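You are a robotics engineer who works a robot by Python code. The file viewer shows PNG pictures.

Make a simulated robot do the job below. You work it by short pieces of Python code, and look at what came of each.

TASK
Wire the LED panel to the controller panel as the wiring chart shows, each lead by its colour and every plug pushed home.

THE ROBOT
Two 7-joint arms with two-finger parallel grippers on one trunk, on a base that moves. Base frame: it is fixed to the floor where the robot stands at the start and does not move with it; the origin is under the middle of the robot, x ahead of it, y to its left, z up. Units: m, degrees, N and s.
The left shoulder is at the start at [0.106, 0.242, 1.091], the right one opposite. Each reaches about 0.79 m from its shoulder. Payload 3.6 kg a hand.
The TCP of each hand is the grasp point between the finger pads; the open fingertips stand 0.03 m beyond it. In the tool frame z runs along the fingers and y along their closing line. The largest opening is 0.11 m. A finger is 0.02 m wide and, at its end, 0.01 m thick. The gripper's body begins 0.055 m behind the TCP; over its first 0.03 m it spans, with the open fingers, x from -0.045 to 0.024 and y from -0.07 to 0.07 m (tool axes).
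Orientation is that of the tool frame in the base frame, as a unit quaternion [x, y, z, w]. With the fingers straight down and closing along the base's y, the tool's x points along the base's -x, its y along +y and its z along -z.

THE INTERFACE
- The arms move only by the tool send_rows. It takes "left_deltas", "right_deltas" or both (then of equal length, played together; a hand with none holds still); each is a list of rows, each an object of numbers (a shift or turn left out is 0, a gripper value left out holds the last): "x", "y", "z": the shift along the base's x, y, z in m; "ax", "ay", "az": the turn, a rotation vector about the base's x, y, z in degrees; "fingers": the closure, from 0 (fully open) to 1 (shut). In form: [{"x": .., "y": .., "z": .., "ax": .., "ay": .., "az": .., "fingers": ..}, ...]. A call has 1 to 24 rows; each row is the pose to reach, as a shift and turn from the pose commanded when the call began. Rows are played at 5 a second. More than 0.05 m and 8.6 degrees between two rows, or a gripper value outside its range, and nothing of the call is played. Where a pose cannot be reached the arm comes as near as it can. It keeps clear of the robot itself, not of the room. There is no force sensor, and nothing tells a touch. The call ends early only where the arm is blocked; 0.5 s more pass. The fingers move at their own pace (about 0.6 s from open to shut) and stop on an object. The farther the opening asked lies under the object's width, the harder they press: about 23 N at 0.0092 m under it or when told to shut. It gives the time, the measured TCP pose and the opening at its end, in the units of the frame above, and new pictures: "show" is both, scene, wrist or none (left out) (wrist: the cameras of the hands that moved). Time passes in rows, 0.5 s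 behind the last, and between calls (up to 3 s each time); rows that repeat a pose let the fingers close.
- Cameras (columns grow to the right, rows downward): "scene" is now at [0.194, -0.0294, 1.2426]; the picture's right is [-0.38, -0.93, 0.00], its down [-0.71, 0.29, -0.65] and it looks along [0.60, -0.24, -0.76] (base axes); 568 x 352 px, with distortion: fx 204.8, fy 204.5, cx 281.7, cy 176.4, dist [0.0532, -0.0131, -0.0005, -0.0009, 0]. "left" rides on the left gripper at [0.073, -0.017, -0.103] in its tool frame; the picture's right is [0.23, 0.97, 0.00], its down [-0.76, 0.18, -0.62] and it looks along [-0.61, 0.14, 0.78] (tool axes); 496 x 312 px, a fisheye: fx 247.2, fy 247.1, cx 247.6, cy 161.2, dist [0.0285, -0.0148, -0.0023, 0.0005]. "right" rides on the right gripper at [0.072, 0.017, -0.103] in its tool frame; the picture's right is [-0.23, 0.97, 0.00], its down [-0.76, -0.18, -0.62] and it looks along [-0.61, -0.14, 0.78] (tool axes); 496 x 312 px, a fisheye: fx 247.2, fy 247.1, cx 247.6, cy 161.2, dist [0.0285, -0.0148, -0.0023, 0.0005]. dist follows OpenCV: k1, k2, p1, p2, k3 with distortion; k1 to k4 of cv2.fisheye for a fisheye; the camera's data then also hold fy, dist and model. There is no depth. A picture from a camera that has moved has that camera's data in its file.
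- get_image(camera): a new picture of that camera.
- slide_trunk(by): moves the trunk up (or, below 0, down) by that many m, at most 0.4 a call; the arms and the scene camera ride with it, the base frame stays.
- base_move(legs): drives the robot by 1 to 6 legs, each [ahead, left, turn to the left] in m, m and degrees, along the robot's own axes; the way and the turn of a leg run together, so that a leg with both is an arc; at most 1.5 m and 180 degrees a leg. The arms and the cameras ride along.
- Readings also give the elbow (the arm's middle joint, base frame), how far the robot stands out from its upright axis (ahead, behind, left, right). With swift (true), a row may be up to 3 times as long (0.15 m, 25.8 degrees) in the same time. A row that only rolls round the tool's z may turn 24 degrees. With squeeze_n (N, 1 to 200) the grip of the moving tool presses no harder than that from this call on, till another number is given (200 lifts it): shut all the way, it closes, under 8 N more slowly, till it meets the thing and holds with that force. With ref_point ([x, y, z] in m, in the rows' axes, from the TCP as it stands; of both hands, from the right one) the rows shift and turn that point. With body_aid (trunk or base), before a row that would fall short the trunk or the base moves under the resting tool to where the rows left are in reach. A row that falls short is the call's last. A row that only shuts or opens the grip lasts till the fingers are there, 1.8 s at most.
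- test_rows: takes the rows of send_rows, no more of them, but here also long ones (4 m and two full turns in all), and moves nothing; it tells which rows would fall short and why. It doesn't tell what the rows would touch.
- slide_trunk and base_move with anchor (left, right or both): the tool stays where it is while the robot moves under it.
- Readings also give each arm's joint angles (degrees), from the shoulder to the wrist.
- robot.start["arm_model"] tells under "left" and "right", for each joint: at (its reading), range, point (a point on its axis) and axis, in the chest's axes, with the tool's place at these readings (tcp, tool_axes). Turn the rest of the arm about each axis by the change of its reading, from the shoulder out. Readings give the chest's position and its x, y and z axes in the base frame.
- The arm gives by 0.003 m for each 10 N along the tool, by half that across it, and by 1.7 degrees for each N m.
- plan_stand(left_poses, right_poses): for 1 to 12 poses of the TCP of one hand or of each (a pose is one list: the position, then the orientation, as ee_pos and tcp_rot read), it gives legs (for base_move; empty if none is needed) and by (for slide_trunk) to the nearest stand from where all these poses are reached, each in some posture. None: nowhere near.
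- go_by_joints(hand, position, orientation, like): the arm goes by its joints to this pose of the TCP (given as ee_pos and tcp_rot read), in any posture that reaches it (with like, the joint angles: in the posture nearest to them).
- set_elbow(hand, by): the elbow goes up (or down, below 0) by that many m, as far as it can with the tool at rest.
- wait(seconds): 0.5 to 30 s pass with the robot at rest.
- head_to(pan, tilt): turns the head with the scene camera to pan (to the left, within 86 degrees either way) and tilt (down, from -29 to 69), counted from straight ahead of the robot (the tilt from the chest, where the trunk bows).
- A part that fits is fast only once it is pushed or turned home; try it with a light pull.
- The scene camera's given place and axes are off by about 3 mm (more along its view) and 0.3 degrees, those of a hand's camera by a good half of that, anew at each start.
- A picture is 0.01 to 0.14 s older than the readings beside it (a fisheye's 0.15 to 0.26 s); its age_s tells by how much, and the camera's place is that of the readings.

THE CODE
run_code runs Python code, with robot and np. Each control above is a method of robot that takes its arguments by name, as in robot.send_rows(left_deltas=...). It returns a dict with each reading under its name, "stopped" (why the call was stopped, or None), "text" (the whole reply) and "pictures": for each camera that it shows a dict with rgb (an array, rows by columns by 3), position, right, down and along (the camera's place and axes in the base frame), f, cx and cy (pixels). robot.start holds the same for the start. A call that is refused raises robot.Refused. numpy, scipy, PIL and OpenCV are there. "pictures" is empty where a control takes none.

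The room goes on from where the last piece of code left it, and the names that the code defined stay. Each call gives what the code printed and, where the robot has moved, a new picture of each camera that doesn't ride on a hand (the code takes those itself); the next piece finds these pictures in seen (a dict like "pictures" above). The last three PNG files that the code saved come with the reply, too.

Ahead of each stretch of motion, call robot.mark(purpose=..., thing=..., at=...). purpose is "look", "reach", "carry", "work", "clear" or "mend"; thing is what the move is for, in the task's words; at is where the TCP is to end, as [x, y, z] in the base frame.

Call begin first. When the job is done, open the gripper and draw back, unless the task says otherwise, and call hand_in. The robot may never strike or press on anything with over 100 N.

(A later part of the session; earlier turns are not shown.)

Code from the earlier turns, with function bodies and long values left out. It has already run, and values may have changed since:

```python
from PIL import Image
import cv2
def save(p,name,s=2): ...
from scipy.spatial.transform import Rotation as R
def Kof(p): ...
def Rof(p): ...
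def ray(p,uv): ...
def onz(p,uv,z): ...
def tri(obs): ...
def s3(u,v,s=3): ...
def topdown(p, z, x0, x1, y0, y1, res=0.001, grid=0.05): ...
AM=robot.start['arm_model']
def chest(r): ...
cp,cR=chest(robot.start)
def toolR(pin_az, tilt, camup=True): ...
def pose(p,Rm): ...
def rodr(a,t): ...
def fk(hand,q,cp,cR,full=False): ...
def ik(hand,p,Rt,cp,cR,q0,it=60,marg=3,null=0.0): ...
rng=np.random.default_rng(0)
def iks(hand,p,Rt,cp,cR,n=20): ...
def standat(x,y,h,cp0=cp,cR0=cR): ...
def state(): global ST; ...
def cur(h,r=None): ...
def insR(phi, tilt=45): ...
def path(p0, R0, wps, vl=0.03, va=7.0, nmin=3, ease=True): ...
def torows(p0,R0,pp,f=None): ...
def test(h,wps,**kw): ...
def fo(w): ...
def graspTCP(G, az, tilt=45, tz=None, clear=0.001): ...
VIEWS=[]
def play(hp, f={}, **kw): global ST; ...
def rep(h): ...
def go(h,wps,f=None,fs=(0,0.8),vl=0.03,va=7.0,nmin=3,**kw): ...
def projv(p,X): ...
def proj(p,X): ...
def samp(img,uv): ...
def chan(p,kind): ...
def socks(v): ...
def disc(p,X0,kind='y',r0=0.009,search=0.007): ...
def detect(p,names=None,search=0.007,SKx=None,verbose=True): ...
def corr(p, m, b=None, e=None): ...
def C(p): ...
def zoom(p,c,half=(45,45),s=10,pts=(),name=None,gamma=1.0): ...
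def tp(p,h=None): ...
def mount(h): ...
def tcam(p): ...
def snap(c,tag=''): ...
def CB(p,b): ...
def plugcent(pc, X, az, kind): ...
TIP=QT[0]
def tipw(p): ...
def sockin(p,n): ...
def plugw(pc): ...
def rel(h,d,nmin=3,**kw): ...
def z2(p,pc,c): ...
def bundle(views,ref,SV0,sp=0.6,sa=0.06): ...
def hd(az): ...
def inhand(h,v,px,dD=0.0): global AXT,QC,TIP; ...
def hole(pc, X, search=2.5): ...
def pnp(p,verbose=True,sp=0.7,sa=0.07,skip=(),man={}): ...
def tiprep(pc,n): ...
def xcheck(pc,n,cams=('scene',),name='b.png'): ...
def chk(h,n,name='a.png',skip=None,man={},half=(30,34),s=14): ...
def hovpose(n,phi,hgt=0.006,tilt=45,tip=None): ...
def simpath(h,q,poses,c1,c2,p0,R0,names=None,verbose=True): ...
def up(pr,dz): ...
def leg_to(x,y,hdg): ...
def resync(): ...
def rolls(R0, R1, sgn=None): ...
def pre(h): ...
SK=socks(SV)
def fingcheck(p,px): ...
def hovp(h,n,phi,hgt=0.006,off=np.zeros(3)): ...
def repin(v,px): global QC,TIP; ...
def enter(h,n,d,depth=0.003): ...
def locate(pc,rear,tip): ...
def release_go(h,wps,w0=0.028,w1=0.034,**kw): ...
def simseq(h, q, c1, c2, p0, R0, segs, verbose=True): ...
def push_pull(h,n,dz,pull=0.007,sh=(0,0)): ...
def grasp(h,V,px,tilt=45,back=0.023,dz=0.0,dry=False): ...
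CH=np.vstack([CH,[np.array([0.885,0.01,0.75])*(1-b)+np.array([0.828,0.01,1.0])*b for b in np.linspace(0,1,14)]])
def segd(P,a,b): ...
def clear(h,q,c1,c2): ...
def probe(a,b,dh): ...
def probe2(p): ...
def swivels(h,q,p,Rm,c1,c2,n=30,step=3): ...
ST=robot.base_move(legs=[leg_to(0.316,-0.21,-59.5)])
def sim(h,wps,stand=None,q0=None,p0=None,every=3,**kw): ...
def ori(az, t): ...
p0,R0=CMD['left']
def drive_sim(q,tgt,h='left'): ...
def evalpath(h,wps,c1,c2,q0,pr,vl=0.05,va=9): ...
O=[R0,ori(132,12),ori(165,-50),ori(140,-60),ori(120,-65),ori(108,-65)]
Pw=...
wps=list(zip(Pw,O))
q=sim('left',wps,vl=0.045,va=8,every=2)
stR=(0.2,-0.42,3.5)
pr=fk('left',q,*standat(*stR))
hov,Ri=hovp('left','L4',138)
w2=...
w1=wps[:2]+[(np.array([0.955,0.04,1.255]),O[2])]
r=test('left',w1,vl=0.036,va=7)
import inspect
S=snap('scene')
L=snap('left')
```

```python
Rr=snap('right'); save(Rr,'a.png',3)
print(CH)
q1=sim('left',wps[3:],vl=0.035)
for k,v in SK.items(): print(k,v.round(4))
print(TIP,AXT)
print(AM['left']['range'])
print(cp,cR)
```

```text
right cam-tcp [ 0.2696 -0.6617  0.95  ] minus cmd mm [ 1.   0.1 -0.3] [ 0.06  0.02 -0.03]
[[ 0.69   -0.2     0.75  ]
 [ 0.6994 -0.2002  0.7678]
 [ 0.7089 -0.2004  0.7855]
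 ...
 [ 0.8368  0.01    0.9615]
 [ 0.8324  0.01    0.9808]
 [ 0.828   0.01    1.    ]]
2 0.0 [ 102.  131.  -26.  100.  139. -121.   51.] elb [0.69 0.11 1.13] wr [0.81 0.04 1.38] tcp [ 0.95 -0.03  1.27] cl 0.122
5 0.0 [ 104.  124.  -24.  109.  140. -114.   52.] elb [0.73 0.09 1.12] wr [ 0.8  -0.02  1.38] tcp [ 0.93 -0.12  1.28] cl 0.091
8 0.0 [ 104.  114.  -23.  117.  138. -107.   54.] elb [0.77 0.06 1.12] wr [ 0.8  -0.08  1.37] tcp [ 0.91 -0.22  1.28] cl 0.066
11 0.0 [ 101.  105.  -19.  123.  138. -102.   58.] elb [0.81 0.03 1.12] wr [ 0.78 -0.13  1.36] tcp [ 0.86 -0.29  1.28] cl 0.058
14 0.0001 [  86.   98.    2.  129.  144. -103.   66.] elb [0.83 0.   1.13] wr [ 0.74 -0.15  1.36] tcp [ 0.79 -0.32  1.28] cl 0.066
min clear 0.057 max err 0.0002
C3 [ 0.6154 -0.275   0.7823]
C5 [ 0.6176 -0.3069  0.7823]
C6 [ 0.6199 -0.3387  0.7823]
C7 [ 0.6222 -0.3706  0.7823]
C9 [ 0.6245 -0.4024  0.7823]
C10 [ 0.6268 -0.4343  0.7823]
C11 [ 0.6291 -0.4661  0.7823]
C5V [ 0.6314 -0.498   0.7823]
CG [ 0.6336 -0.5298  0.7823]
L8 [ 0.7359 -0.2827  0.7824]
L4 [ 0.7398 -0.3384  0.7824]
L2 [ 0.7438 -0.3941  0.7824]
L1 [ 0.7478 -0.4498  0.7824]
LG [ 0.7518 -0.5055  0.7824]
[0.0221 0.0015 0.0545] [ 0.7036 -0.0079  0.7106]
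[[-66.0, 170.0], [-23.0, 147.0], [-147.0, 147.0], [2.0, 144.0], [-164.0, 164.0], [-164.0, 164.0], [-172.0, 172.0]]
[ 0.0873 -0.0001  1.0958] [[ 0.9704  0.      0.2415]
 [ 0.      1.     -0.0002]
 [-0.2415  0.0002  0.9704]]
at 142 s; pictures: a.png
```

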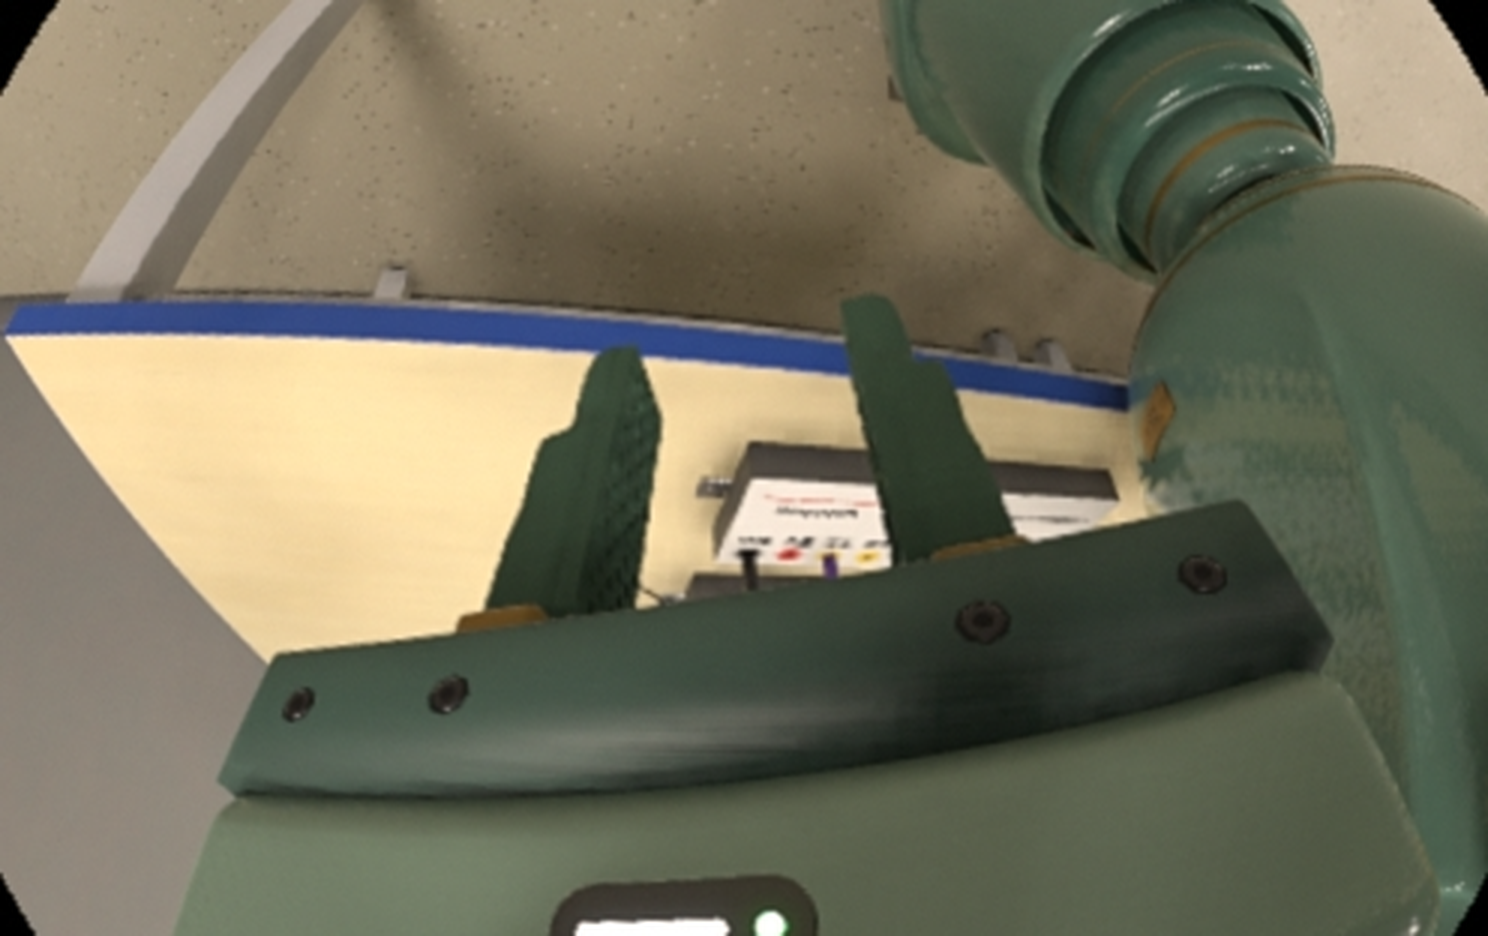

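```python
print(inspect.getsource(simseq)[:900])
def after_drive(q,stand,h='left'):
    a,b=standat(*stand); o=fk(h,q,a,b,True); return (o[0],o[1])
for st in [(0.14,-0.46,3.5),(0.16,-0.44,3.5)]:
    print(st); drive_sim(q1,st)
    p0=after_drive(q1,st); print(p0[0].round(3), np.degrees(np.arctan2(-p0[1][1,2],-p0[1][0,2])))
    land=[(np.array([0.51,-0.13,1.20]),ori(165,-55)),(np.array([0.58,-0.17,1.07]),ori(160,-48)),(np.array([0.67,-0.27,0.94]),ori(148,-45)),(hovp('left','L4',140,0.04)[0],insR(140)),hovp('left','L4',140)]
    q2=sim('left',land,stand=st,q0=q1,p0=p0)
```

```text
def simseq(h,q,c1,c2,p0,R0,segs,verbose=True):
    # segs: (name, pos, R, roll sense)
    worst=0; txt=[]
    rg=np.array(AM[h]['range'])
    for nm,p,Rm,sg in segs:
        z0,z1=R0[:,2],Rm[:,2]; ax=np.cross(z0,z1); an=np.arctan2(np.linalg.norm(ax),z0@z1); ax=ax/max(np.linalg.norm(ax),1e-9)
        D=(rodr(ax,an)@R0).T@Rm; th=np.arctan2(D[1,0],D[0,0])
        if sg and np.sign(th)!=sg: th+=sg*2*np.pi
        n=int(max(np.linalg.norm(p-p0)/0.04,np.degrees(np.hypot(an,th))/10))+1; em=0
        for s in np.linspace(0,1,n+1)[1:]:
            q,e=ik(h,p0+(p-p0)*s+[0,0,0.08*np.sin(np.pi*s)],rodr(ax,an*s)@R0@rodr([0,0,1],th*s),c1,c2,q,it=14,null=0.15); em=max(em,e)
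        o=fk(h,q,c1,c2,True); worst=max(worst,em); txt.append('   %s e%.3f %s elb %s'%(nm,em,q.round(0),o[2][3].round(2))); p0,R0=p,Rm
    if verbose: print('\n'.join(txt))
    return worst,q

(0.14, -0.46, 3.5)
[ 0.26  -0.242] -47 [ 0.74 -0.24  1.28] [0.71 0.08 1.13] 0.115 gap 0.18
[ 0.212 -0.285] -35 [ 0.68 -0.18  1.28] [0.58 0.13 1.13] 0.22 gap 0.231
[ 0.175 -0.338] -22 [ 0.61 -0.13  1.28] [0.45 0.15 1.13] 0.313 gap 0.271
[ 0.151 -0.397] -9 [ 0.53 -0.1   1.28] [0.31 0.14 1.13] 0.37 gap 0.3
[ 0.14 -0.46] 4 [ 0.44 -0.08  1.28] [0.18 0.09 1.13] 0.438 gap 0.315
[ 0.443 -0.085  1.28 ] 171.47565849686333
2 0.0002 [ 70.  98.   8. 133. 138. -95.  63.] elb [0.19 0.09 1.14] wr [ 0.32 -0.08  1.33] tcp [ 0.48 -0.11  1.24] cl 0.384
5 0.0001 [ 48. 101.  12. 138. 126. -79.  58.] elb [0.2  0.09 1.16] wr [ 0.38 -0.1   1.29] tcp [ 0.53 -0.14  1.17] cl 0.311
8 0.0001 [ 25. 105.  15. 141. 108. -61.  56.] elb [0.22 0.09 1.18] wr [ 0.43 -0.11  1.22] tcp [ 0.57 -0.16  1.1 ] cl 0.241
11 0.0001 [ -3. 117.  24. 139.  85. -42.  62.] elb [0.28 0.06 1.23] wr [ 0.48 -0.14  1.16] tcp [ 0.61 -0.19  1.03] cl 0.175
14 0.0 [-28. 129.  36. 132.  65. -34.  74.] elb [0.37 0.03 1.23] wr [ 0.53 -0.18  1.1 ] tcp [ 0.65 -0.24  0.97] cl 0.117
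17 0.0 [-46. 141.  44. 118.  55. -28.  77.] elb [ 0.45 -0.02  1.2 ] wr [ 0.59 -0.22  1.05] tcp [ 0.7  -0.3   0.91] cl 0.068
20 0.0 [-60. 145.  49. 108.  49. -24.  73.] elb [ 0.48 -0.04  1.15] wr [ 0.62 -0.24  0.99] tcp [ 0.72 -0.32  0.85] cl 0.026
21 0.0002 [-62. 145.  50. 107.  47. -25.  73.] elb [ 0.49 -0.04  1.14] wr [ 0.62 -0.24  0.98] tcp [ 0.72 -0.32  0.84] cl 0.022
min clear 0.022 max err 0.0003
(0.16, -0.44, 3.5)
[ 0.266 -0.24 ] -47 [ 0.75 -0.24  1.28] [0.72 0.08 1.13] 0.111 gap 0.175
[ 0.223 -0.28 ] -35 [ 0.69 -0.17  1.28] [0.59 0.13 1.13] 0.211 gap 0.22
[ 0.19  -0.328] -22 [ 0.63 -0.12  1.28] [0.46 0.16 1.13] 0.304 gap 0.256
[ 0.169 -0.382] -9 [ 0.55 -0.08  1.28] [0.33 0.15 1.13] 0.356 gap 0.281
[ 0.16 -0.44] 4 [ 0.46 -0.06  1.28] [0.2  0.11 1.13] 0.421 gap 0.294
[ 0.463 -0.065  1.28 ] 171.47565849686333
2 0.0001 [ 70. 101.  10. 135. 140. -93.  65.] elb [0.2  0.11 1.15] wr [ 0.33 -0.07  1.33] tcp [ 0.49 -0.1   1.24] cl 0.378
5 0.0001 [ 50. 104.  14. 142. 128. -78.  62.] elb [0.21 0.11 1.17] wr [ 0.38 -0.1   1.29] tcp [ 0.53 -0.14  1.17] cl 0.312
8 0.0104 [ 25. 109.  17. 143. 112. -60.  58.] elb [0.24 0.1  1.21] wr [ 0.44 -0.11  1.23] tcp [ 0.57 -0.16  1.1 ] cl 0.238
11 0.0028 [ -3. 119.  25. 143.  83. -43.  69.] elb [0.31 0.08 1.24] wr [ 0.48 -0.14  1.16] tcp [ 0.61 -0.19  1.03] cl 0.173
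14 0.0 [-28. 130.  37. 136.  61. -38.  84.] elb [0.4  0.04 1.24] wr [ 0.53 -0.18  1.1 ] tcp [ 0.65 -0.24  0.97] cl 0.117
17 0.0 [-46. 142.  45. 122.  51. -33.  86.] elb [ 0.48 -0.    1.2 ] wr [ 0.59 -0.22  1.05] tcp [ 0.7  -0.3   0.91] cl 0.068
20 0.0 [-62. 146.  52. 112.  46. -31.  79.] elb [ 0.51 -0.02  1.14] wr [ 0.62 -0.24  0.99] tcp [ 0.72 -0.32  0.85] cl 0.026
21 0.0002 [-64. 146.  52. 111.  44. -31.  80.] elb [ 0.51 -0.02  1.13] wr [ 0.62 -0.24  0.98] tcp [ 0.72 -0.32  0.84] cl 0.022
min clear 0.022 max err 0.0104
at 142 s; pictures: none, as the robot has not moved
```

```python
seen_=set()
for v in VIEWS:
    st=v.get('st')
    if not st or 'left_joint angles' not in st: continue
    if st['t'] in seen_: continue
    seen_.add(st['t'])
    if st['t']>55:
        Rm=R.from_quat(st['left_tcp_rot']).as_matrix()
        print(st['t'],st.get('robot x, y, heading'),np.round(st['left_ee_pos'],3),'x az',round(np.degrees(np.arctan2(Rm[1,0],Rm[0,0]))),'xz',round(Rm[2,0],2),np.round(st['left_joint angles']),np.round(st['left_elbow'],2),st['left_opening'])
```

```text
55.3 [0.3002, -0.6844, -21.2] [ 0.737 -0.432  0.842] x az 115 xz -0.71 [  97.  124. -113.  133.  124.  -38.  -50.] [ 0.45 -0.19  1.1 ] 0.0091
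56.4 [0.3002, -0.6844, -21.2] [ 0.738 -0.43   0.831] x az 115 xz -0.71 [  98.  123. -116.  132.  124.  -37.  -52.] [ 0.45 -0.19  1.1 ] 0.009
60.1 [0.3002, -0.6844, -21.2] [ 0.738 -0.43   0.818] x az 115 xz -0.72 [ 100.  122. -120.  130.  124.  -36.  -55.] [ 0.45 -0.19  1.09] 0.0091
60.9 [0.3002, -0.6845, -21.2] [ 0.738 -0.43   0.819] x az 115 xz -0.71 [  99.  122. -119.  131.  124.  -36.  -54.] [ 0.46 -0.19  1.09] 0.0091
67.1 [0.3002, -0.6844, -21.2] [ 0.927 -0.544  0.823] x az -89 xz 0.71 [ 52.  71. -48.  91. 135. -68. 131.] [ 0.68 -0.26  1.01] 0.0339
68.9 [0.3002, -0.6844, -21.2] [ 0.928 -0.548  0.779] x az -91 xz 0.71 [ 50.  66. -49.  85. 135. -69. 124.] [ 0.68 -0.28  0.98] 0.0093
74.1 [0.3002, -0.6844, -21.2] [ 0.627 -0.444  0.842] x az 93 xz -0.71 [  94.  135. -116.  141.  134.  -57.  -71.] [ 0.39 -0.2   1.11] 0.0093
75.5 [0.3001, -0.6844, -21.2] [ 0.628 -0.445  0.834] x az 93 xz -0.7 [  95.  134. -118.  140.  133.  -56.  -72.] [ 0.39 -0.2   1.11] 0.0093
76.8 [0.3002, -0.6844, -21.2] [ 0.628 -0.444  0.82 ] x az 93 xz -0.71 [  96.  133. -122.  138.  132.  -54.  -74.] [ 0.4 -0.2  1.1] 0.0093
77.6 [0.3001, -0.6844, -21.2] [ 0.628 -0.445  0.82 ] x az 93 xz -0.7 [  96.  133. -121.  138.  131.  -54.  -73.] [ 0.4 -0.2  1.1] 0.0093
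84.3 [0.1992, -0.4171, 3.3] [0.367 0.006 0.9  ] x az 170 xz -0.5 [ 75. 140. -97. 131. 164. -70. -45.] [0.08 0.04 1.2 ] 0.0342
88.2 [0.1992, -0.4171, 3.3] [ 0.578 -0.128  0.826] x az -97 xz 0.71 [ 34.  73. -36. 115. 137. -82. 126.] [0.34 0.13 1.  ] 0.0342
90.0 [0.1992, -0.4171, 3.3] [ 0.576 -0.127  0.778] x az -96 xz 0.71 [ 30.  70. -38. 110. 132. -78. 120.] [0.34 0.12 0.98] 0.0092
95.6 [0.1992, -0.4171, 3.3] [ 0.732 -0.376  0.843] x az 122 xz -0.71 [ 51.  22. -45. 110.  74. -85.  20.] [ 0.48 -0.06  0.87] 0.0091
96.9 [0.1992, -0.4172, 3.3] [ 0.73  -0.375  0.835] x az 122 xz -0.71 [ 49.  22. -44. 109.  73. -84.  18.] [ 0.48 -0.07  0.86] 0.0091
98.4 [0.1992, -0.4171, 3.3] [ 0.731 -0.374  0.819] x az 122 xz -0.72 [ 48.  22. -44. 108.  71. -81.  15.] [ 0.47 -0.06  0.85] 0.0091
99.1 [0.1992, -0.4172, 3.3] [ 0.731 -0.374  0.819] x az 122 xz -0.71 [ 48.  22. -45. 108.  72. -82.  16.] [ 0.47 -0.06  0.86] 0.0092
103.5 [0.1992, -0.4171, 3.3] [ 0.526 -0.164  0.827] x az 159 xz 0.71 [  94.   43. -103.  112.  158. -134.   98.] [0.53 0.03 1.04] 0.0342
105.6 [0.1992, -0.4171, 3.3] [ 0.528 -0.163  0.78 ] x az 160 xz 0.71 [  86.   42. -102.  107.  150. -132.   94.] [0.52 0.03 1.01] 0.0093
109.6 [0.1992, -0.4171, 3.3] [ 0.724 -0.556  1.041] x az 112 xz -0.66 [ 89.  -5. -54.  84.  99. -99.  35.] [ 0.6  -0.2   1.03] 0.0093
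112.8 [0.1992, -0.4171, 3.3] [ 0.616 -0.38   0.843] x az 108 xz -0.71 [ 47.  33. -52. 129.  79. -83.  20.] [ 0.45 -0.01  0.87] 0.0092
114.8 [0.1992, -0.4171, 3.3] [ 0.616 -0.379  0.834] x az 108 xz -0.71 [ 46.  32. -52. 128.  78. -82.  18.] [ 0.45 -0.01  0.87] 0.0092
116.3 [0.1992, -0.4171, 3.3] [ 0.616 -0.378  0.82 ] x az 108 xz -0.71 [ 43.  32. -52. 126.  76. -80.  14.] [ 0.43 -0.01  0.86] 0.0092
117.0 [0.1992, -0.4172, 3.3] [ 0.616 -0.379  0.82 ] x az 108 xz -0.71 [ 44.  32. -52. 126.  76. -81.  15.] [ 0.44 -0.02  0.86] 0.0093
122.3 [0.1992, -0.4172, 3.3] [0.231 0.304 1.112] x az -179 xz 0.7 [  37.  135.  -60.   77.  151. -134.   -4.] [0.21 0.06 1.28] 0.0342
125.4 [0.3161, -0.2104, -59.9] [0.977 0.086 1.112] x az 118 xz 0.7 [  37.  135.  -60.   77.  151. -134.   -4.] [ 0.75 -0.01  1.29] 0.0342
128.2 [0.3159, -0.2105, -59.9] [0.976 0.104 0.93 ] x az 122 xz 0.71 [  50.  119.  -81.   79.  133. -115.    0.] [0.79 0.02 1.2 ] 0.0342
129.9 [0.3159, -0.2105, -59.9] [0.978 0.107 0.824] x az 123 xz 0.71 [ 51. 107. -93.  72. 127. -99.  -4.] [0.83 0.01 1.14] 0.0342
131.8 [0.3159, -0.2105, -59.9] [0.981 0.108 0.777] x az 123 xz 0.71 [ 50. 100. -98.  65. 128. -92.  -7.] [ 0.84 -0.01  1.11] 0.009
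136.0 [0.3159, -0.2105, -59.9] [0.953 0.04  1.254] x az 165 xz -0.76 [ 102.  135.  -28.   94.  135. -124.   50.] [0.67 0.12 1.13] 0.009
at 142 s; pictures: none, as the robot has not moved
```

```python
rg=np.array(AM['left']['range'])
def fam(h,p,Rm,st,n=40):
    a,b=standat(*st); out,best=iks(h,p,Rm,a,b,n); rows=[]
    rg=np.array(AM[h]['range'])
    for q in out:
        o=fk(h,q,a,b,True); rows.append((q[1],q,o[2][3],clear(h,q,a,b),np.minimum(q-rg[:,0],rg[:,1]-q).min()))
    rows.sort(key=lambda r:(r[1][5]>0,r[1][2]>0,r[0])); last=None
    for r in rows:
        if last is not None and np.abs(r[1]-last).max()<15: continue
        last=r[1]; print('  ',r[1].round(0),'elb',r[2].round(2),'cl',round(r[3],3),'marg',round(r[4]))
for st in [(0.15,-0.45,3.5)]:
    for phi in (130,150):
        print(st,phi); fam('left',*hovp('left','L4',phi),st,60)
```

```text
(0.15, -0.45, 3.5) 130
   [  41.   11.  -18.  105.   74. -103.    9.] elb [ 0.4  -0.14  0.83] cl 0.01 marg 34
   [ 126.   28. -144.  105.   15.   -7.   98.] elb [ 0.51 -0.06  1.18] cl 0.01 marg 3
   [ 123.   31. -138.  105.   48.  -10.   62.] elb [ 0.5  -0.04  1.16] cl 0.01 marg 9
   [ 54.  33. -44. 105.  78. -76.  16.] elb [ 0.43 -0.04  0.9 ] cl 0.01 marg 39
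   [ 113.   38. -123.  105.   70.  -22.   37.] elb [ 0.49 -0.01  1.11] cl 0.01 marg 24
   [  39.  -20.   10.  105.   61. -127.   -7.] elb [ 0.4  -0.29  0.84] cl 0.01 marg 3
   [-63. 144.  51. 105.  65. -17.  43.] elb [ 0.49 -0.02  1.13] cl 0.01 marg 3
   [  44.   19.  -25.  105. -161.   94.  135.] elb [ 0.41 -0.1   0.85] cl 0.01 marg 3
   [  56.   34.  -47.  105. -143.   74.  155.] elb [ 0.43 -0.03  0.9 ] cl 0.01 marg 17
   [ 116.   36. -129.  105. -122.   17. -147.] elb [ 0.49 -0.02  1.13] cl 0.01 marg 18
   [  70.   42.  -67.  105. -133.   59.  169.] elb [ 0.45 -0.    0.96] cl 0.01 marg 3
   [  99.   43. -105.  105. -121.   34. -169.] elb [0.48 0.   1.06] cl 0.01 marg 3
   [ 39. -20.  10. 105. 150. 127.  82.] elb [ 0.4  -0.29  0.84] cl 0.01 marg 3
   [ -63.  144.   51.  105. -123.   17. -146.] elb [ 0.49 -0.02  1.13] cl 0.01 marg 3
(0.15, -0.45, 3.5) 150
   [  31.  -20.   -0.  112.   41. -112.    4.] elb [ 0.36 -0.3   0.82] cl 0.037 marg 3
   [  37.    9.  -23.  112.   54. -101.   30.] elb [ 0.39 -0.15  0.82] cl 0.037 marg 32
   [ 55.  32. -50. 112.  58. -82.  49.] elb [ 0.43 -0.05  0.89] cl 0.037 marg 32
   [ 70.  39. -70. 112.  58. -71.  59.] elb [ 0.45 -0.02  0.95] cl 0.037 marg 32
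   [ 94.  40. -99. 112.  54. -56.  73.] elb [ 0.48 -0.01  1.04] cl 0.037 marg 32
   [ 31. -20.  -0. 112. 148. 112. 112.] elb [ 0.36 -0.3   0.82] cl 0.037 marg 3
   [ 33.  -4. -12. 112. 160. 108. 130.] elb [ 0.37 -0.22  0.81] cl 0.037 marg 4
   [ 120.   30. -133.  112. -161.   38.  -98.] elb [ 0.51 -0.05  1.15] cl 0.037 marg 3
   [ 104.   38. -112.  112. -156.   49. -125.] elb [ 0.49 -0.01  1.08] cl 0.037 marg 8
at 142 s; pictures: none, as the robot has not moved
```

```python
robot.mark(purpose="carry",thing="green lead round the chart to the panels",at=[0.79,-0.315,1.28])
go('left',wps[3:],vl=0.03)
S=snap('scene'); save(S,'a.png',3)
L=snap('left'); save(L,'b.png',2)
print(ST['left_joint angles'],ST['left_elbow'],ST['left_opening'])
```

```text
left t 145.7 pos [ 0.7891 -0.3158  1.279 ] err mm [-0.9 -0.8 -1. ] rot err [ 0.33  0.02 -0.03] open 0.009 q [86.2, 98.3, 2.0, 129.3, 143.4, -103.5, 66.2] elbow [0.8287, 0.0011, 1.134] chest [0.3608, -0.2861, 1.0969]
left cam-tcp [ 0.7894 -0.316   1.2787] minus cmd mm [-0.6 -1.  -1.3] [ 0.07 -0.08  0.03]
[86.2, 98.3, 2.0, 129.3, 143.4, -103.5, 66.2] [0.8287, 0.0011, 1.134] 0.009
at 147 s; pictures: scene, a.png, b.png
```

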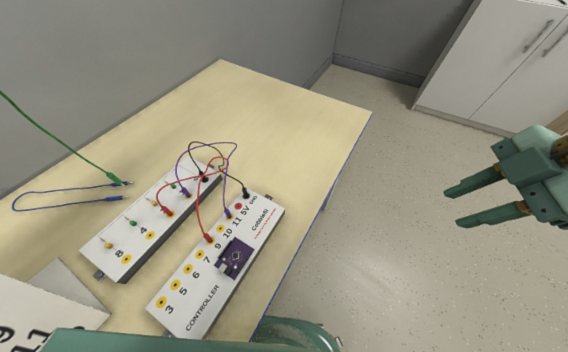

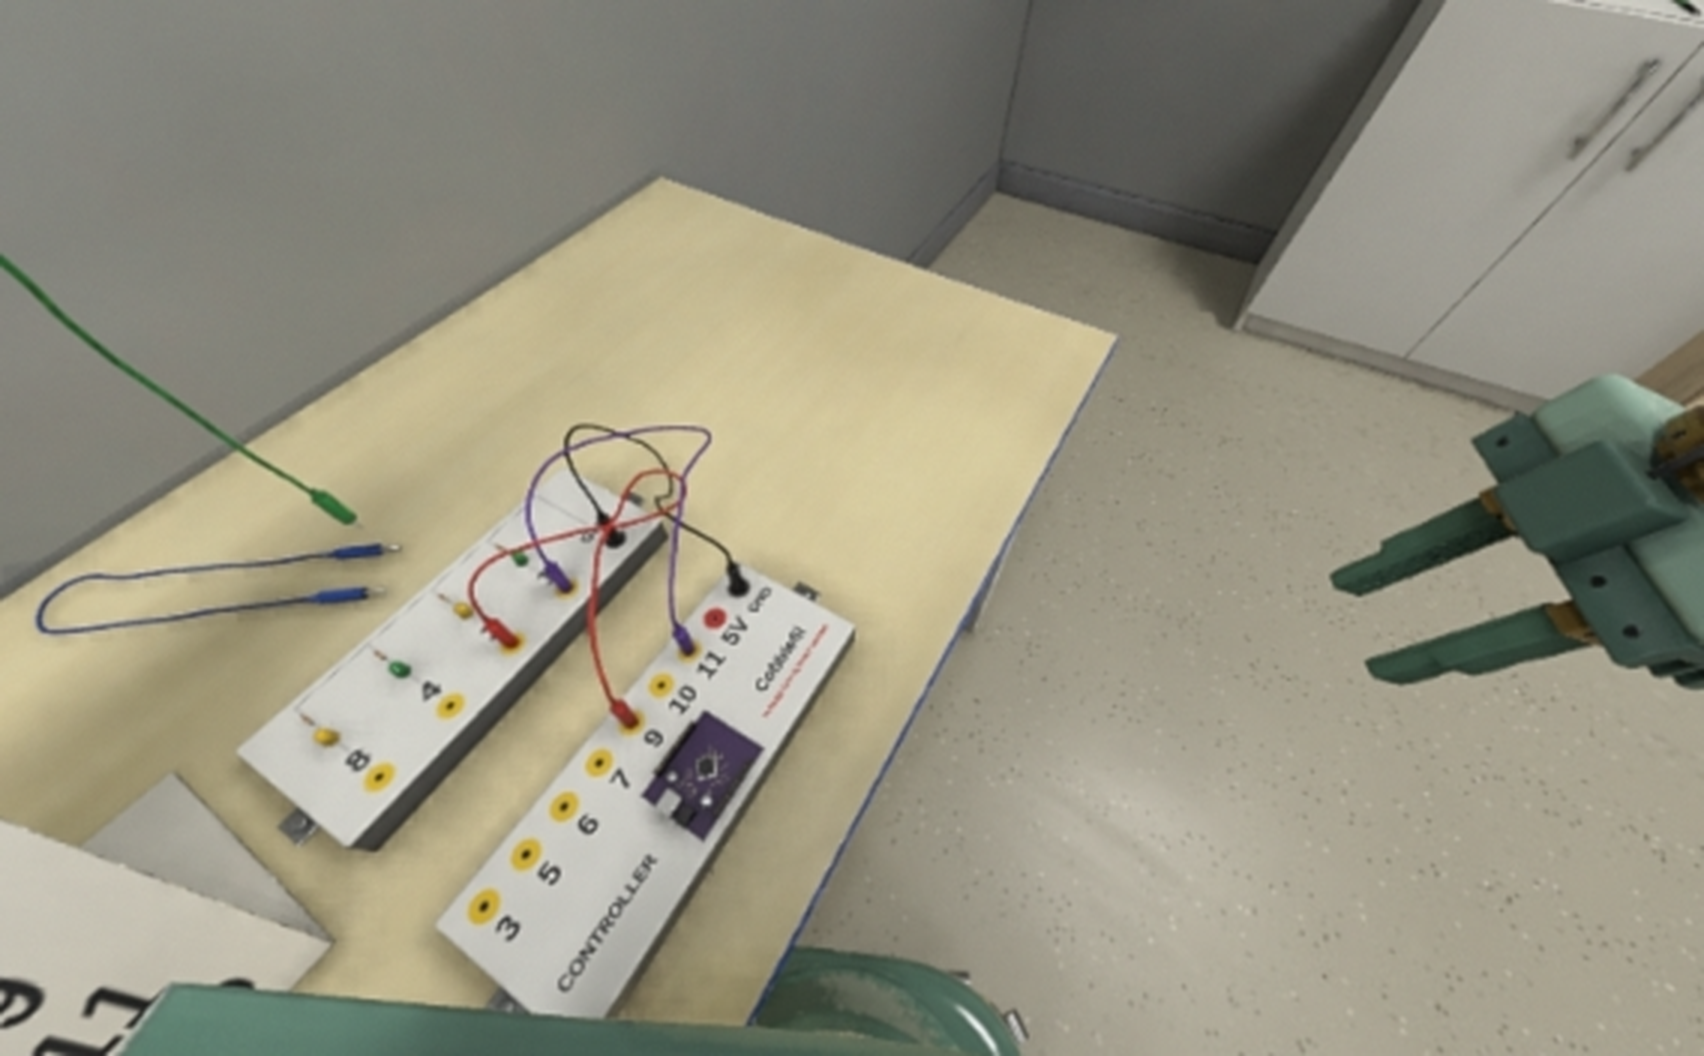

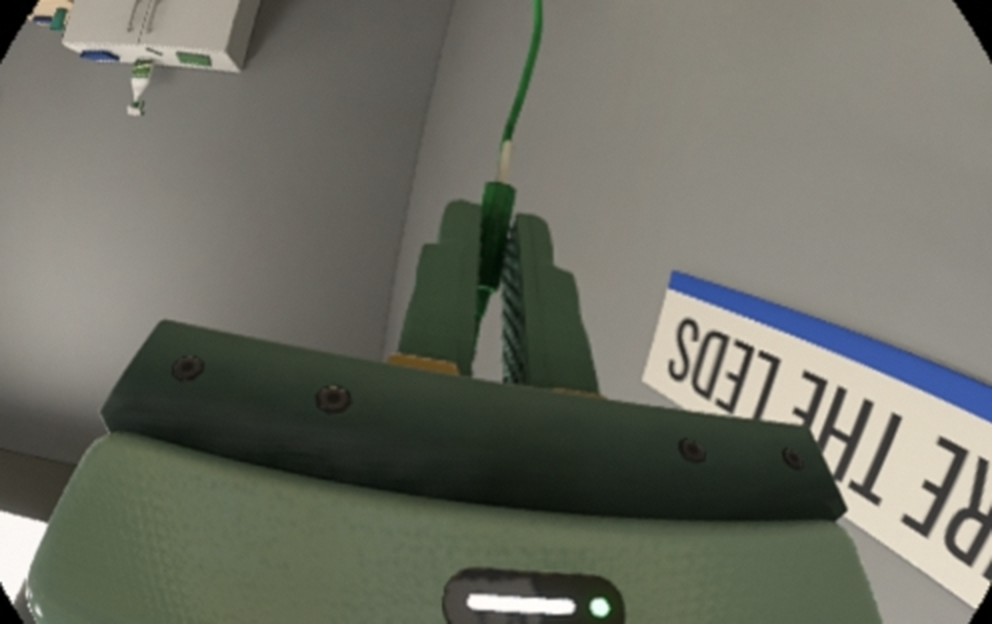

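```python
S=snap('scene'); pcS=pnp(S)
zoom(S,(105,165),(30,24),16,(),'a.png',0.8)
for z in (0.80,0.82,0.84,0.86,0.88,0.90): 
    f=onz(pcS,[s3(352,520)],z)[0]; print(z,f.round(3),proj(pcS,f+[0,0,0.034]).round(1),proj(pcS,f+[0,0,0.25]).round(1))
print(s3(316,494))
```

```text
pnp [ 0.    0.6  -0.2   0.04 -0.01  0.01] sd [0.43 0.51 0.44] C3(0.1,-0.0) C5(0.0,-0.0) C6(-0.0,0.0) C7(-0.0,0.1) C10(0.0,0.0) C5V(-0.0,0.0) L8(0.0,-0.0) L4(-0.1,-0.0)
0.8 0.927 [-22518.9  15744. ] [187.8 228.4]
0.82 0.904 [-37332.3  26883.8] [ 19.1 332.3]
0.84 0.88 [-65875.7  49060.6] [-216.1  486.8]
0.86 0.857 [-126410.9   97669.6] [-551.1  720. ]
0.88 0.833 [-272240.5  218756.5] [-1039.5  1078.5]
0.9 0.809 [-691745.4  579203.7] [-1772.4  1643.8]
(105.0, 164.33333333333334)
at 150 s; pictures: a.png
```

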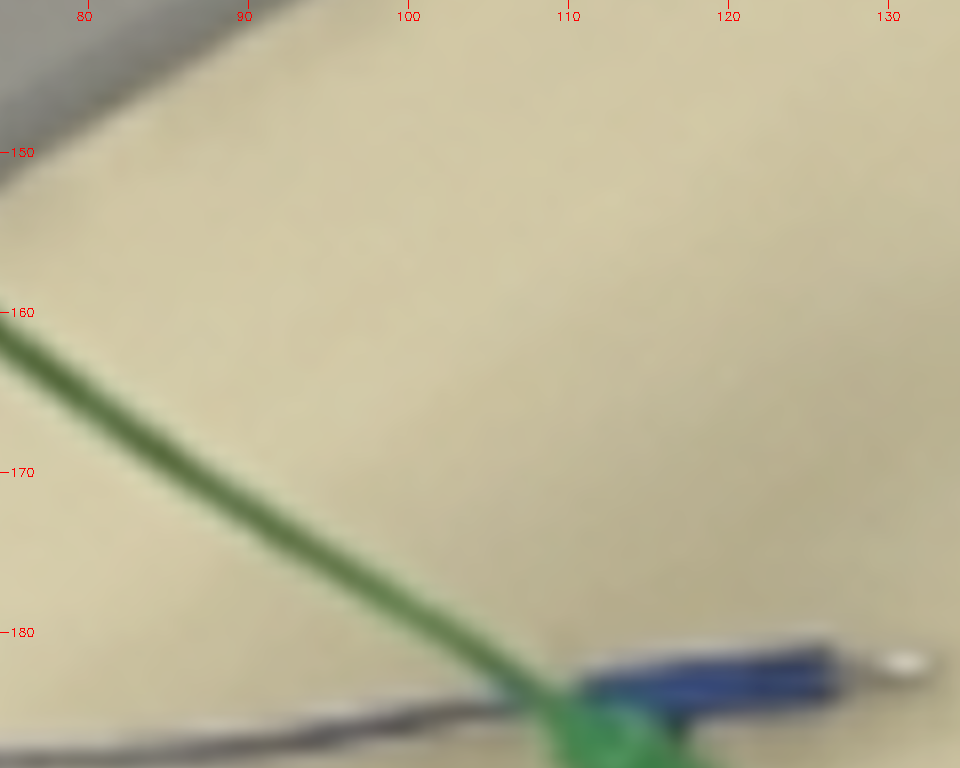

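```python
ims=[];cs=[]
for i in range(8):
    S=snap('scene'); a=S['rgb'].astype(int); m=(a[...,1]>a[...,0]+35)&(a[...,1]>a[...,2]+15); m[:,160:]=0; m[215:]=0
    e=cv2.erode(m.astype('u1'),np.ones((3,3),'u1')); yy,xx=np.nonzero(e); cs.append((xx.mean(),yy.mean()) if len(xx) else (np.nan,np.nan))
    ims.append(zoom(S,(108,175),(30,30),7,(),None,0.8))
print(np.round(cs,1))
Image.fromarray(np.vstack([np.hstack(ims[:4]),np.hstack(ims[4:])])).save('a.png')
c=np.nanmean(cs,0)
for z in (0.84,0.86,0.88,0.90,0.92,0.94): 
    f=onz(pcS,[c],z).ravel(); print(z,f.round(3),(proj(pcS,f+[0,0,0.017])-proj(pcS,f-[0,0,0.017])).round(1),proj(pcS,f+[0,0,0.22]).round(1))
```

```text
[[116.2 191.4]
 [116.1 191.3]
 [115.7 191.1]
 [116.  191.3]
 [115.9 191.2]
 [116.3 191.5]
 [115.8 191.1]
 [115.9 191.2]]
0.84 [ 0.838 -0.362  0.84 ] [-10.9  -8. ] [ -4.9 102. ]
0.86 [ 0.816 -0.363  0.86 ] [-11.4  -8.4] [-16.1  93.4]
0.88 [ 0.795 -0.364  0.88 ] [-12.1  -8.9] [-29.4  83.2]
0.9 [ 0.774 -0.365  0.9  ] [-12.8  -9.4] [-45.1  70.7]
0.92 [ 0.752 -0.366  0.92 ] [-13.7 -10. ] [-63.8  55.5]
0.94 [ 0.731 -0.367  0.94 ] [-14.6 -10.7] [-85.2  36.8]
at 151 s; pictures: a.png
```

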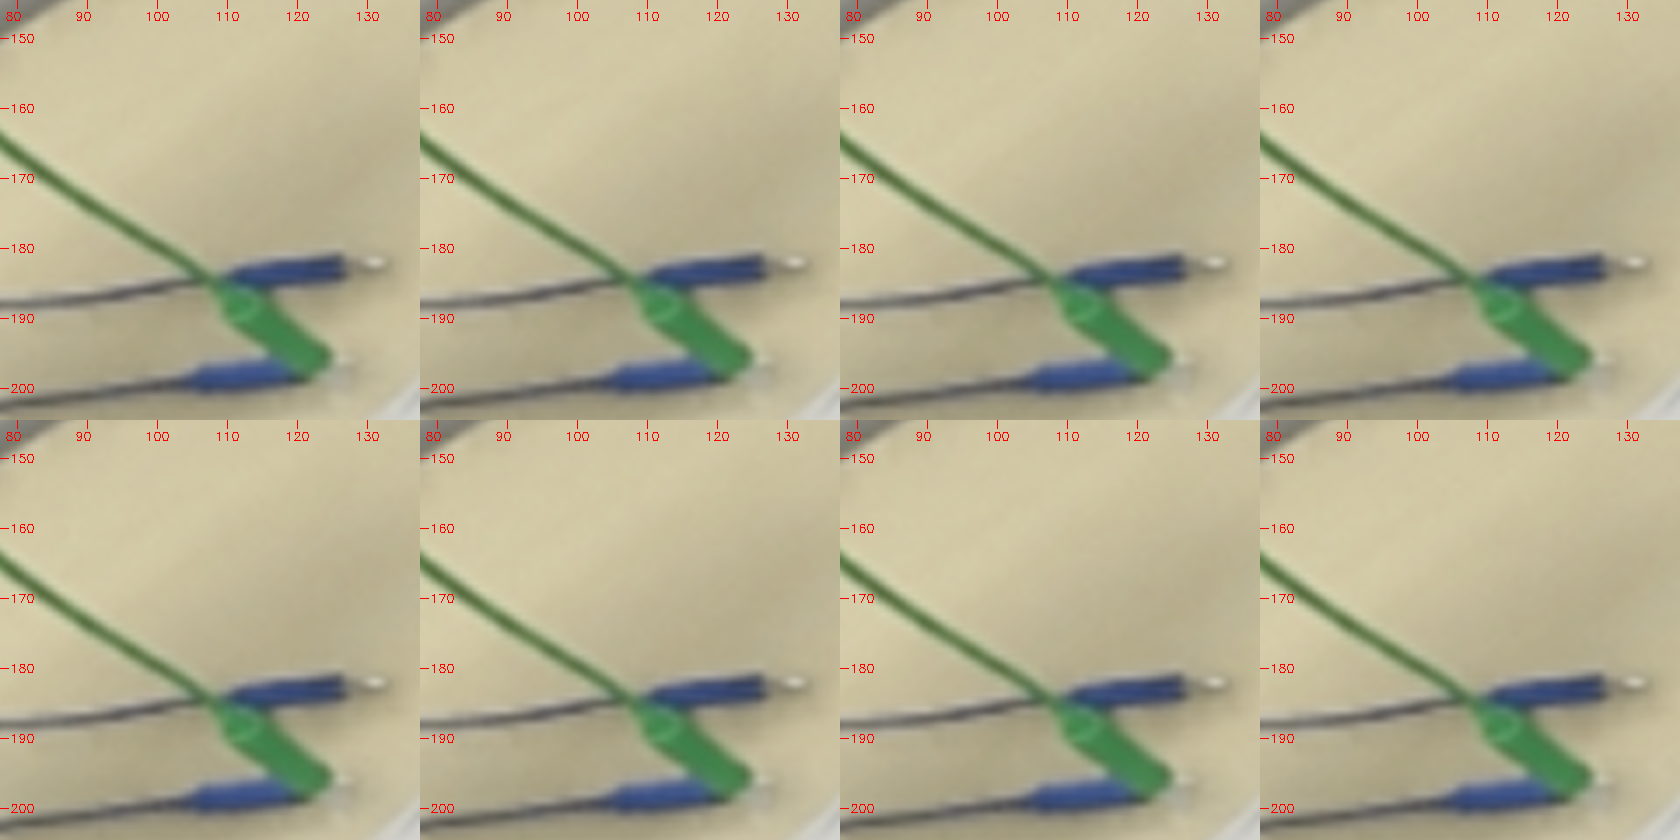

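```python
import time
qc=np.array(ST['left_joint angles']); t0=time.time(); res=[]
while time.time()-t0<25:
    st=(rng.uniform(0.10,0.2),rng.uniform(-0.52,-0.40),rng.uniform(-12,15))
    a,b=standat(*st); o=fk('left',qc,a,b,True); pr=(o[0],o[1])
    az1=rng.uniform(100,200); t1=rng.uniform(-65,-35); az2=rng.uniform(100,190); t2=rng.uniform(-60,-30)
    ld=np.array([0.52,-0.11]); 
    w=[(np.r_[ld+0.055*hd(az1)[:2],1.20],ori(az1,t1)),(np.r_[ld+[0.06,-0.035]+0.03*hd(az2)[:2],1.07],ori(az2,t2)),(np.array([0.67,-0.26,0.94]),ori((az2+150)/2,-45)),hovp('left','L4',150,-0.018)]
    me,mc,mm,q=evalpath('left',w,a,b,qc,pr)
    if me<0.003: res.append((mm,mc,st,az1,t1,az2,t2,q,o[0]))
print(len(res))
res.sort(key=lambda r:r[7][1])
for r in res[:25]: print(round(r[0]),round(r[1],3),np.round(r[2],2),np.round(r[3:7]),r[7].round(0),r[8].round(2))
```

```text
299
7 0.028 [ 0.17 -0.48  9.93] [171. -49. 116. -49.] [  30.  -10.  -10.  109.   47. -105.    8.] [ 0.43 -0.08  1.28]
1 0.028 [ 0.1 -0.4 15. ] [112. -51. 112. -48.] [ 53.  -4. -41.  81.  46. -80.  24.] [0.33 0.02 1.28]
2 0.028 [ 0.1  -0.47  5.7 ] [148. -43. 101. -41.] [ 41.   0. -15.  96.  49. -94.  13.] [ 0.39 -0.09  1.28]
4 0.028 [ 0.17 -0.41  5.39] [162. -48. 126. -52.] [ 32.   1. -26. 111.  44. -99.  26.] [ 0.46 -0.03  1.28]
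3 0.028 [ 0.17 -0.41  4.39] [168. -42. 122. -57.] [ 32.   1. -26. 111.  43. -98.  27.] [ 0.47 -0.03  1.28]
3 0.028 [ 0.15 -0.47  8.47] [189. -51. 104. -59.] [ 36.   2. -21. 106.  50. -97.  19.] [ 0.42 -0.07  1.28]
10 0.028 [ 0.13 -0.51  8.58] [176. -52. 114. -57.] [ 39.   3. -15. 100.  54. -96.  12.] [ 0.4  -0.11  1.28]
6 0.028 [ 0.12 -0.44 10.53] [135. -46. 118. -50.] [ 47.   5. -34.  94.  50. -86.  24.] [ 0.37 -0.03  1.28]
2 0.028 [ 0.15 -0.51 12.45] [186. -61. 120. -46.] [ 39.   6. -23. 102.  56. -94.  16.] [ 0.39 -0.09  1.28]
7 0.028 [ 0.1  -0.5  12.88] [145. -48. 104. -49.] [ 49.   6. -29.  89.  56. -85.  15.] [ 0.34 -0.08  1.28]
13 0.028 [ 0.16 -0.52 12.38] [177. -49. 134. -54.] [ 38.   7. -22. 104.  57. -95.  16.] [ 0.4  -0.1   1.28]
4 0.028 [ 0.17 -0.41 13.65] [132. -47. 139. -38.] [ 50.   8. -50. 100.  49. -85.  39.] [0.4  0.01 1.28]
12 0.028 [ 0.1  -0.47 13.44] [137. -52. 106. -58.] [ 56.  10. -43.  87.  57. -78.  24.] [ 0.34 -0.05  1.28]
2 0.028 [ 0.13 -0.5   7.38] [198. -57. 118. -44.] [ 40.  10. -21. 101.  56. -92.  18.] [ 0.4  -0.11  1.28]
3 0.028 [ 0.17 -0.43  2.23] [174. -36. 114. -39.] [ 33.  11. -26. 115.  49. -97.  32.] [ 0.48 -0.06  1.28]
7 0.028 [ 0.13 -0.47  6.24] [194. -41. 131. -58.] [ 39.  11. -25. 104.  54. -92.  23.] [ 0.42 -0.09  1.28]
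1 0.028 [ 0.16 -0.45  8.8 ] [179. -55. 125. -45.] [ 41.  12. -34. 107.  52. -91.  31.] [ 0.43 -0.05  1.28]
1 0.028 [ 0.14 -0.42 14.99] [137. -53. 173. -51.] [ 63.  13. -63.  94.  54. -73.  43.] [0.37 0.   1.28]
5 0.028 [ 0.11 -0.46  8.86] [172. -60. 128. -46.] [ 50.  13. -39.  96.  54. -83.  28.] [ 0.38 -0.06  1.28]
10 0.028 [ 0.11 -0.41 12.57] [142. -64. 175. -40.] [ 74.  14. -74.  85.  57. -64.  47.] [0.35 0.01 1.28]
12 0.028 [ 0.14 -0.43 14.92] [147. -62. 153. -34.] [ 66.  15. -66.  93.  56. -71.  44.] [ 0.36 -0.    1.28]
12 0.028 [ 0.18 -0.43 14.42] [144. -53. 116. -35.] [ 55.  15. -57. 104.  52. -82.  44.] [ 0.41 -0.    1.28]
12 0.028 [ 0.13 -0.43 12.34] [149. -60. 141. -36.] [ 63.  16. -60.  93.  55. -73.  41.] [ 0.37 -0.01  1.28]
5 0.028 [ 0.15 -0.5   8.58] [191. -35. 158. -56.] [ 40.  16. -28. 106.  58. -90.  24.] [ 0.42 -0.1   1.28]
2 0.028 [ 0.15 -0.41  3.04] [147. -39. 135. -52.] [ 43.  16. -38. 108.  49. -89.  40.] [ 0.46 -0.04  1.28]
at 151 s; pictures: none, as the robot has not moved
```

```python
def evalp(h,wps,c1,c2,q0,pr,vl=0.04,va=8):
    q=np.array(q0,float); rg=np.array(AM[h]['range']); me=0;mc=9;mm=99;mj=0; ps=[pr]+wps
    for (a,Ra),(b,Rb) in zip(ps[:-1],ps[1:]):
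        rv=cv2.Rodrigues(Rb@Ra.T)[0].ravel(); n=int(max(np.linalg.norm(b-a)/vl,np.degrees(np.linalg.norm(rv))/va))+1
        for s in np.linspace(0,1,n+1)[1:]:
            qn,e=ik(h,a+(b-a)*s,cv2.Rodrigues(rv*s)[0]@Ra,c1,c2,q,it=8,marg=1); mj=max(mj,np.abs(qn-q).max()); q=qn; me=max(me,e); mm=min(mm,np.minimum(q-rg[:,0],rg[:,1]-q).min())
            if me>0.005: return me,0,0,q,mj
        mc=min(mc,clear(h,q,c1,c2))
    return me,mc,mm,q,mj
def hang_drive(hp,tgt,s0=None):
    x0,y0,h0=s0 or ST['robot x, y, heading']; th=np.radians(tgt[2]-h0); d=rodr([0,0,1],-np.radians(h0)-th/2)@np.array([tgt[0]-x0,tgt[1]-y0,0])/np.sinc(th/2/np.pi)
    r=rodr([0,0,1],-np.radians(h0))@(np.r_[hp,0]-[x0,y0,0]); pos=np.array([x0,y0,0.]); hh=np.radians(h0); out=[]
    for k in range(12):
        pos=pos+rodr([0,0,1],hh+th/24)@d/12; hh+=th/12; out.append((pos+rodr([0,0,1],hh)@r)[:2])
    out=np.array(out); cl=np.hypot(np.maximum(0.73-out[:,0],0),np.maximum(-0.2-out[:,1],0)).min()
    return cl,out
t0=time.time(); res=[]
while time.time()-t0<50:
    st=(rng.uniform(0.10,0.2),rng.uniform(-0.48,-0.36),rng.uniform(0,20))
    hc,_=hang_drive([0.816,-0.363],st)
    if hc<0.025: continue
    a,b=standat(*st); o=fk('left',qc,a,b,True); pr=(o[0],o[1])
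    az1=rng.uniform(140,190); t1=rng.uniform(-65,-40); az2=rng.uniform(135,175); t2=rng.uniform(-55,-35)
    ld=np.array([0.50,-0.11])
    w=[(np.r_[ld+0.055*hd(az1)[:2],1.205],ori(az1,t1)),(np.r_[ld+[0.15,-0.025]+0.05*hd(az2)[:2],1.07],ori(az2,t2)),(np.array([0.68,-0.25,0.94]),ori((az2+150)/2,-45)),hovp('left','L4',150,-0.018)]
    me,mc,mm,q,mj=evalp('left',w,a,b,qc,pr)
    if me>0.003 or q[1]>90 or mj>25: continue
    ok=[]
    for az in (140,150,165):
        pg,Rg=graspTCP([0.53,-0.12],az); p1=w[-1][0]-w[-1][1][:,2]*0.035+[0,0,0.02]
        w2=[(p1,w[-1][1]),((p1+pg)/2+[0,0,0.1],ori((150+az)/2,0)),(pg+[0,0,0.045],Rg),(pg,Rg)]
        r2=evalp('left',w2,a,b,q,w[-1]); ok.append(round(r2[2]) if r2[0]<0.003 else -1)
    res.append((mm,mj,hc,st,az1,t1,az2,t2,q,ok))
print(len(res))
res.sort(key=lambda r:-(sum(min(k,8) if k>=0 else -8 for k in r[9])+min(r[0],10)))
for r in res[:25]: print(round(r[0]),round(r[1]),round(r[2],3),np.round(r[3],2),np.round(r[4:8]),r[8].round(0),r[9])
```

```text
33
13 19 0.025 [ 0.1  -0.47  0.34] [166. -51. 135. -52.] [ 78.  44. -81. 102.  57. -55.  54.] [14, 9, 3]
14 18 0.026 [ 0.11 -0.48  0.63] [167. -50. 143. -48.] [ 74.  44. -77. 104.  58. -57.  52.] [14, 9, 3]
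13 16 0.025 [ 0.11 -0.47  0.25] [161. -49. 139. -44.] [ 72.  44. -73. 104.  58. -59.  51.] [13, 8, 3]
14 22 0.025 [ 0.1  -0.47  0.22] [163. -51. 145. -51.] [ 77.  44. -80. 103.  57. -55.  54.] [14, 9, 3]
8 25 0.026 [ 0.1  -0.47  0.53] [144. -60. 148. -55.] [ 82.  44. -86. 102.  57. -52.  56.] [15, 10, 4]
13 21 0.025 [ 0.1  -0.48  1.33] [155. -52. 157. -46.] [ 72.  42. -72. 102.  59. -59.  49.] [13, 8, 2]
7 23 0.025 [ 0.11 -0.48  0.14] [173. -56. 137. -51.] [ 83.  47. -89. 106.  55. -52.  60.] [16, 11, 5]
9 21 0.026 [ 0.11 -0.48  0.67] [152. -49. 154. -49.] [ 74.  44. -76. 104.  58. -57.  52.] [14, 9, 3]
9 14 0.026 [ 0.1  -0.48  0.63] [176. -51. 155. -51.] [ 72.  43. -73. 103.  59. -58.  50.] [13, 8, 3]
7 21 0.026 [ 0.11 -0.48  0.1 ] [147. -52. 135. -53.] [ 81.  46. -85. 104.  56. -53.  57.] [15, 11, 4]
8 19 0.026 [ 0.12 -0.48  0.36] [169. -51. 172. -45.] [ 66.  44. -67. 106.  58. -62.  49.] [12, 8, 2]
15 15 0.025 [ 0.1  -0.48  5.26] [160. -52. 159. -53.] [ 68.  34. -66.  98.  60. -62.  43.] [11, 7, 1]
13 20 0.026 [ 0.1  -0.48  5.38] [160. -61. 162. -43.] [ 69.  34. -67.  97.  60. -62.  42.] [11, 7, 1]
3 18 0.026 [ 0.14 -0.48  0.23] [159. -46. 139. -51.] [ 83.  50. -90. 113.  51. -54.  65.] [18, 13, 7]
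16 19 0.025 [ 0.1  -0.48  5.32] [152. -54. 153. -42.] [ 66.  33. -64.  97.  60. -64.  42.] [11, 6, 1]
10 13 0.025 [ 0.11 -0.47  0.2 ] [175. -49. 142. -40.] [ 64.  41. -62. 104.  58. -64.  47.] [10, 6, 1]
11 14 0.025 [ 0.1  -0.48  2.04] [167. -52. 170. -45.] [ 64.  38. -61. 101.  60. -64.  43.] [10, 6, 1]
6 12 0.026 [ 0.11 -0.48  0.33] [157. -43. 153. -53.] [ 72.  44. -73. 104.  58. -58.  51.] [13, 9, 3]
5 18 0.026 [ 0.12 -0.48  0.13] [173. -52. 170. -53.] [ 74.  46. -77. 107.  57. -57.  54.] [14, 10, 4]
14 13 0.026 [ 0.1  -0.48  0.84] [176. -42. 143. -46.] [ 59.  38. -55. 103.  59. -68.  42.] [9, 5, 1]
6 13 0.025 [ 0.11 -0.48  0.53] [160. -41. 164. -51.] [ 67.  43. -68. 105.  58. -61.  49.] [12, 8, 2]
3 16 0.025 [ 0.14 -0.48  0.2 ] [185. -49. 161. -54.] [ 73.  48. -77. 111.  55. -59.  58.] [14, 10, 5]
4 18 0.025 [ 0.11 -0.47  0.08] [185. -51. 154. -54.] [ 71.  44. -72. 105.  58. -59.  51.] [13, 8, 3]
1 21 0.025 [ 0.13 -0.48  0.05] [180. -60. 146. -49.] [ 84.  48. -91. 110.  53. -53.  63.] [17, 12, 6]
1 24 0.026 [ 0.13 -0.48  0.04] [143. -53. 146. -49.] [ 83.  48. -90. 109.  53. -52.  63.] [17, 12, 6]
at 151 s; pictures: none, as the robot has not moved
```

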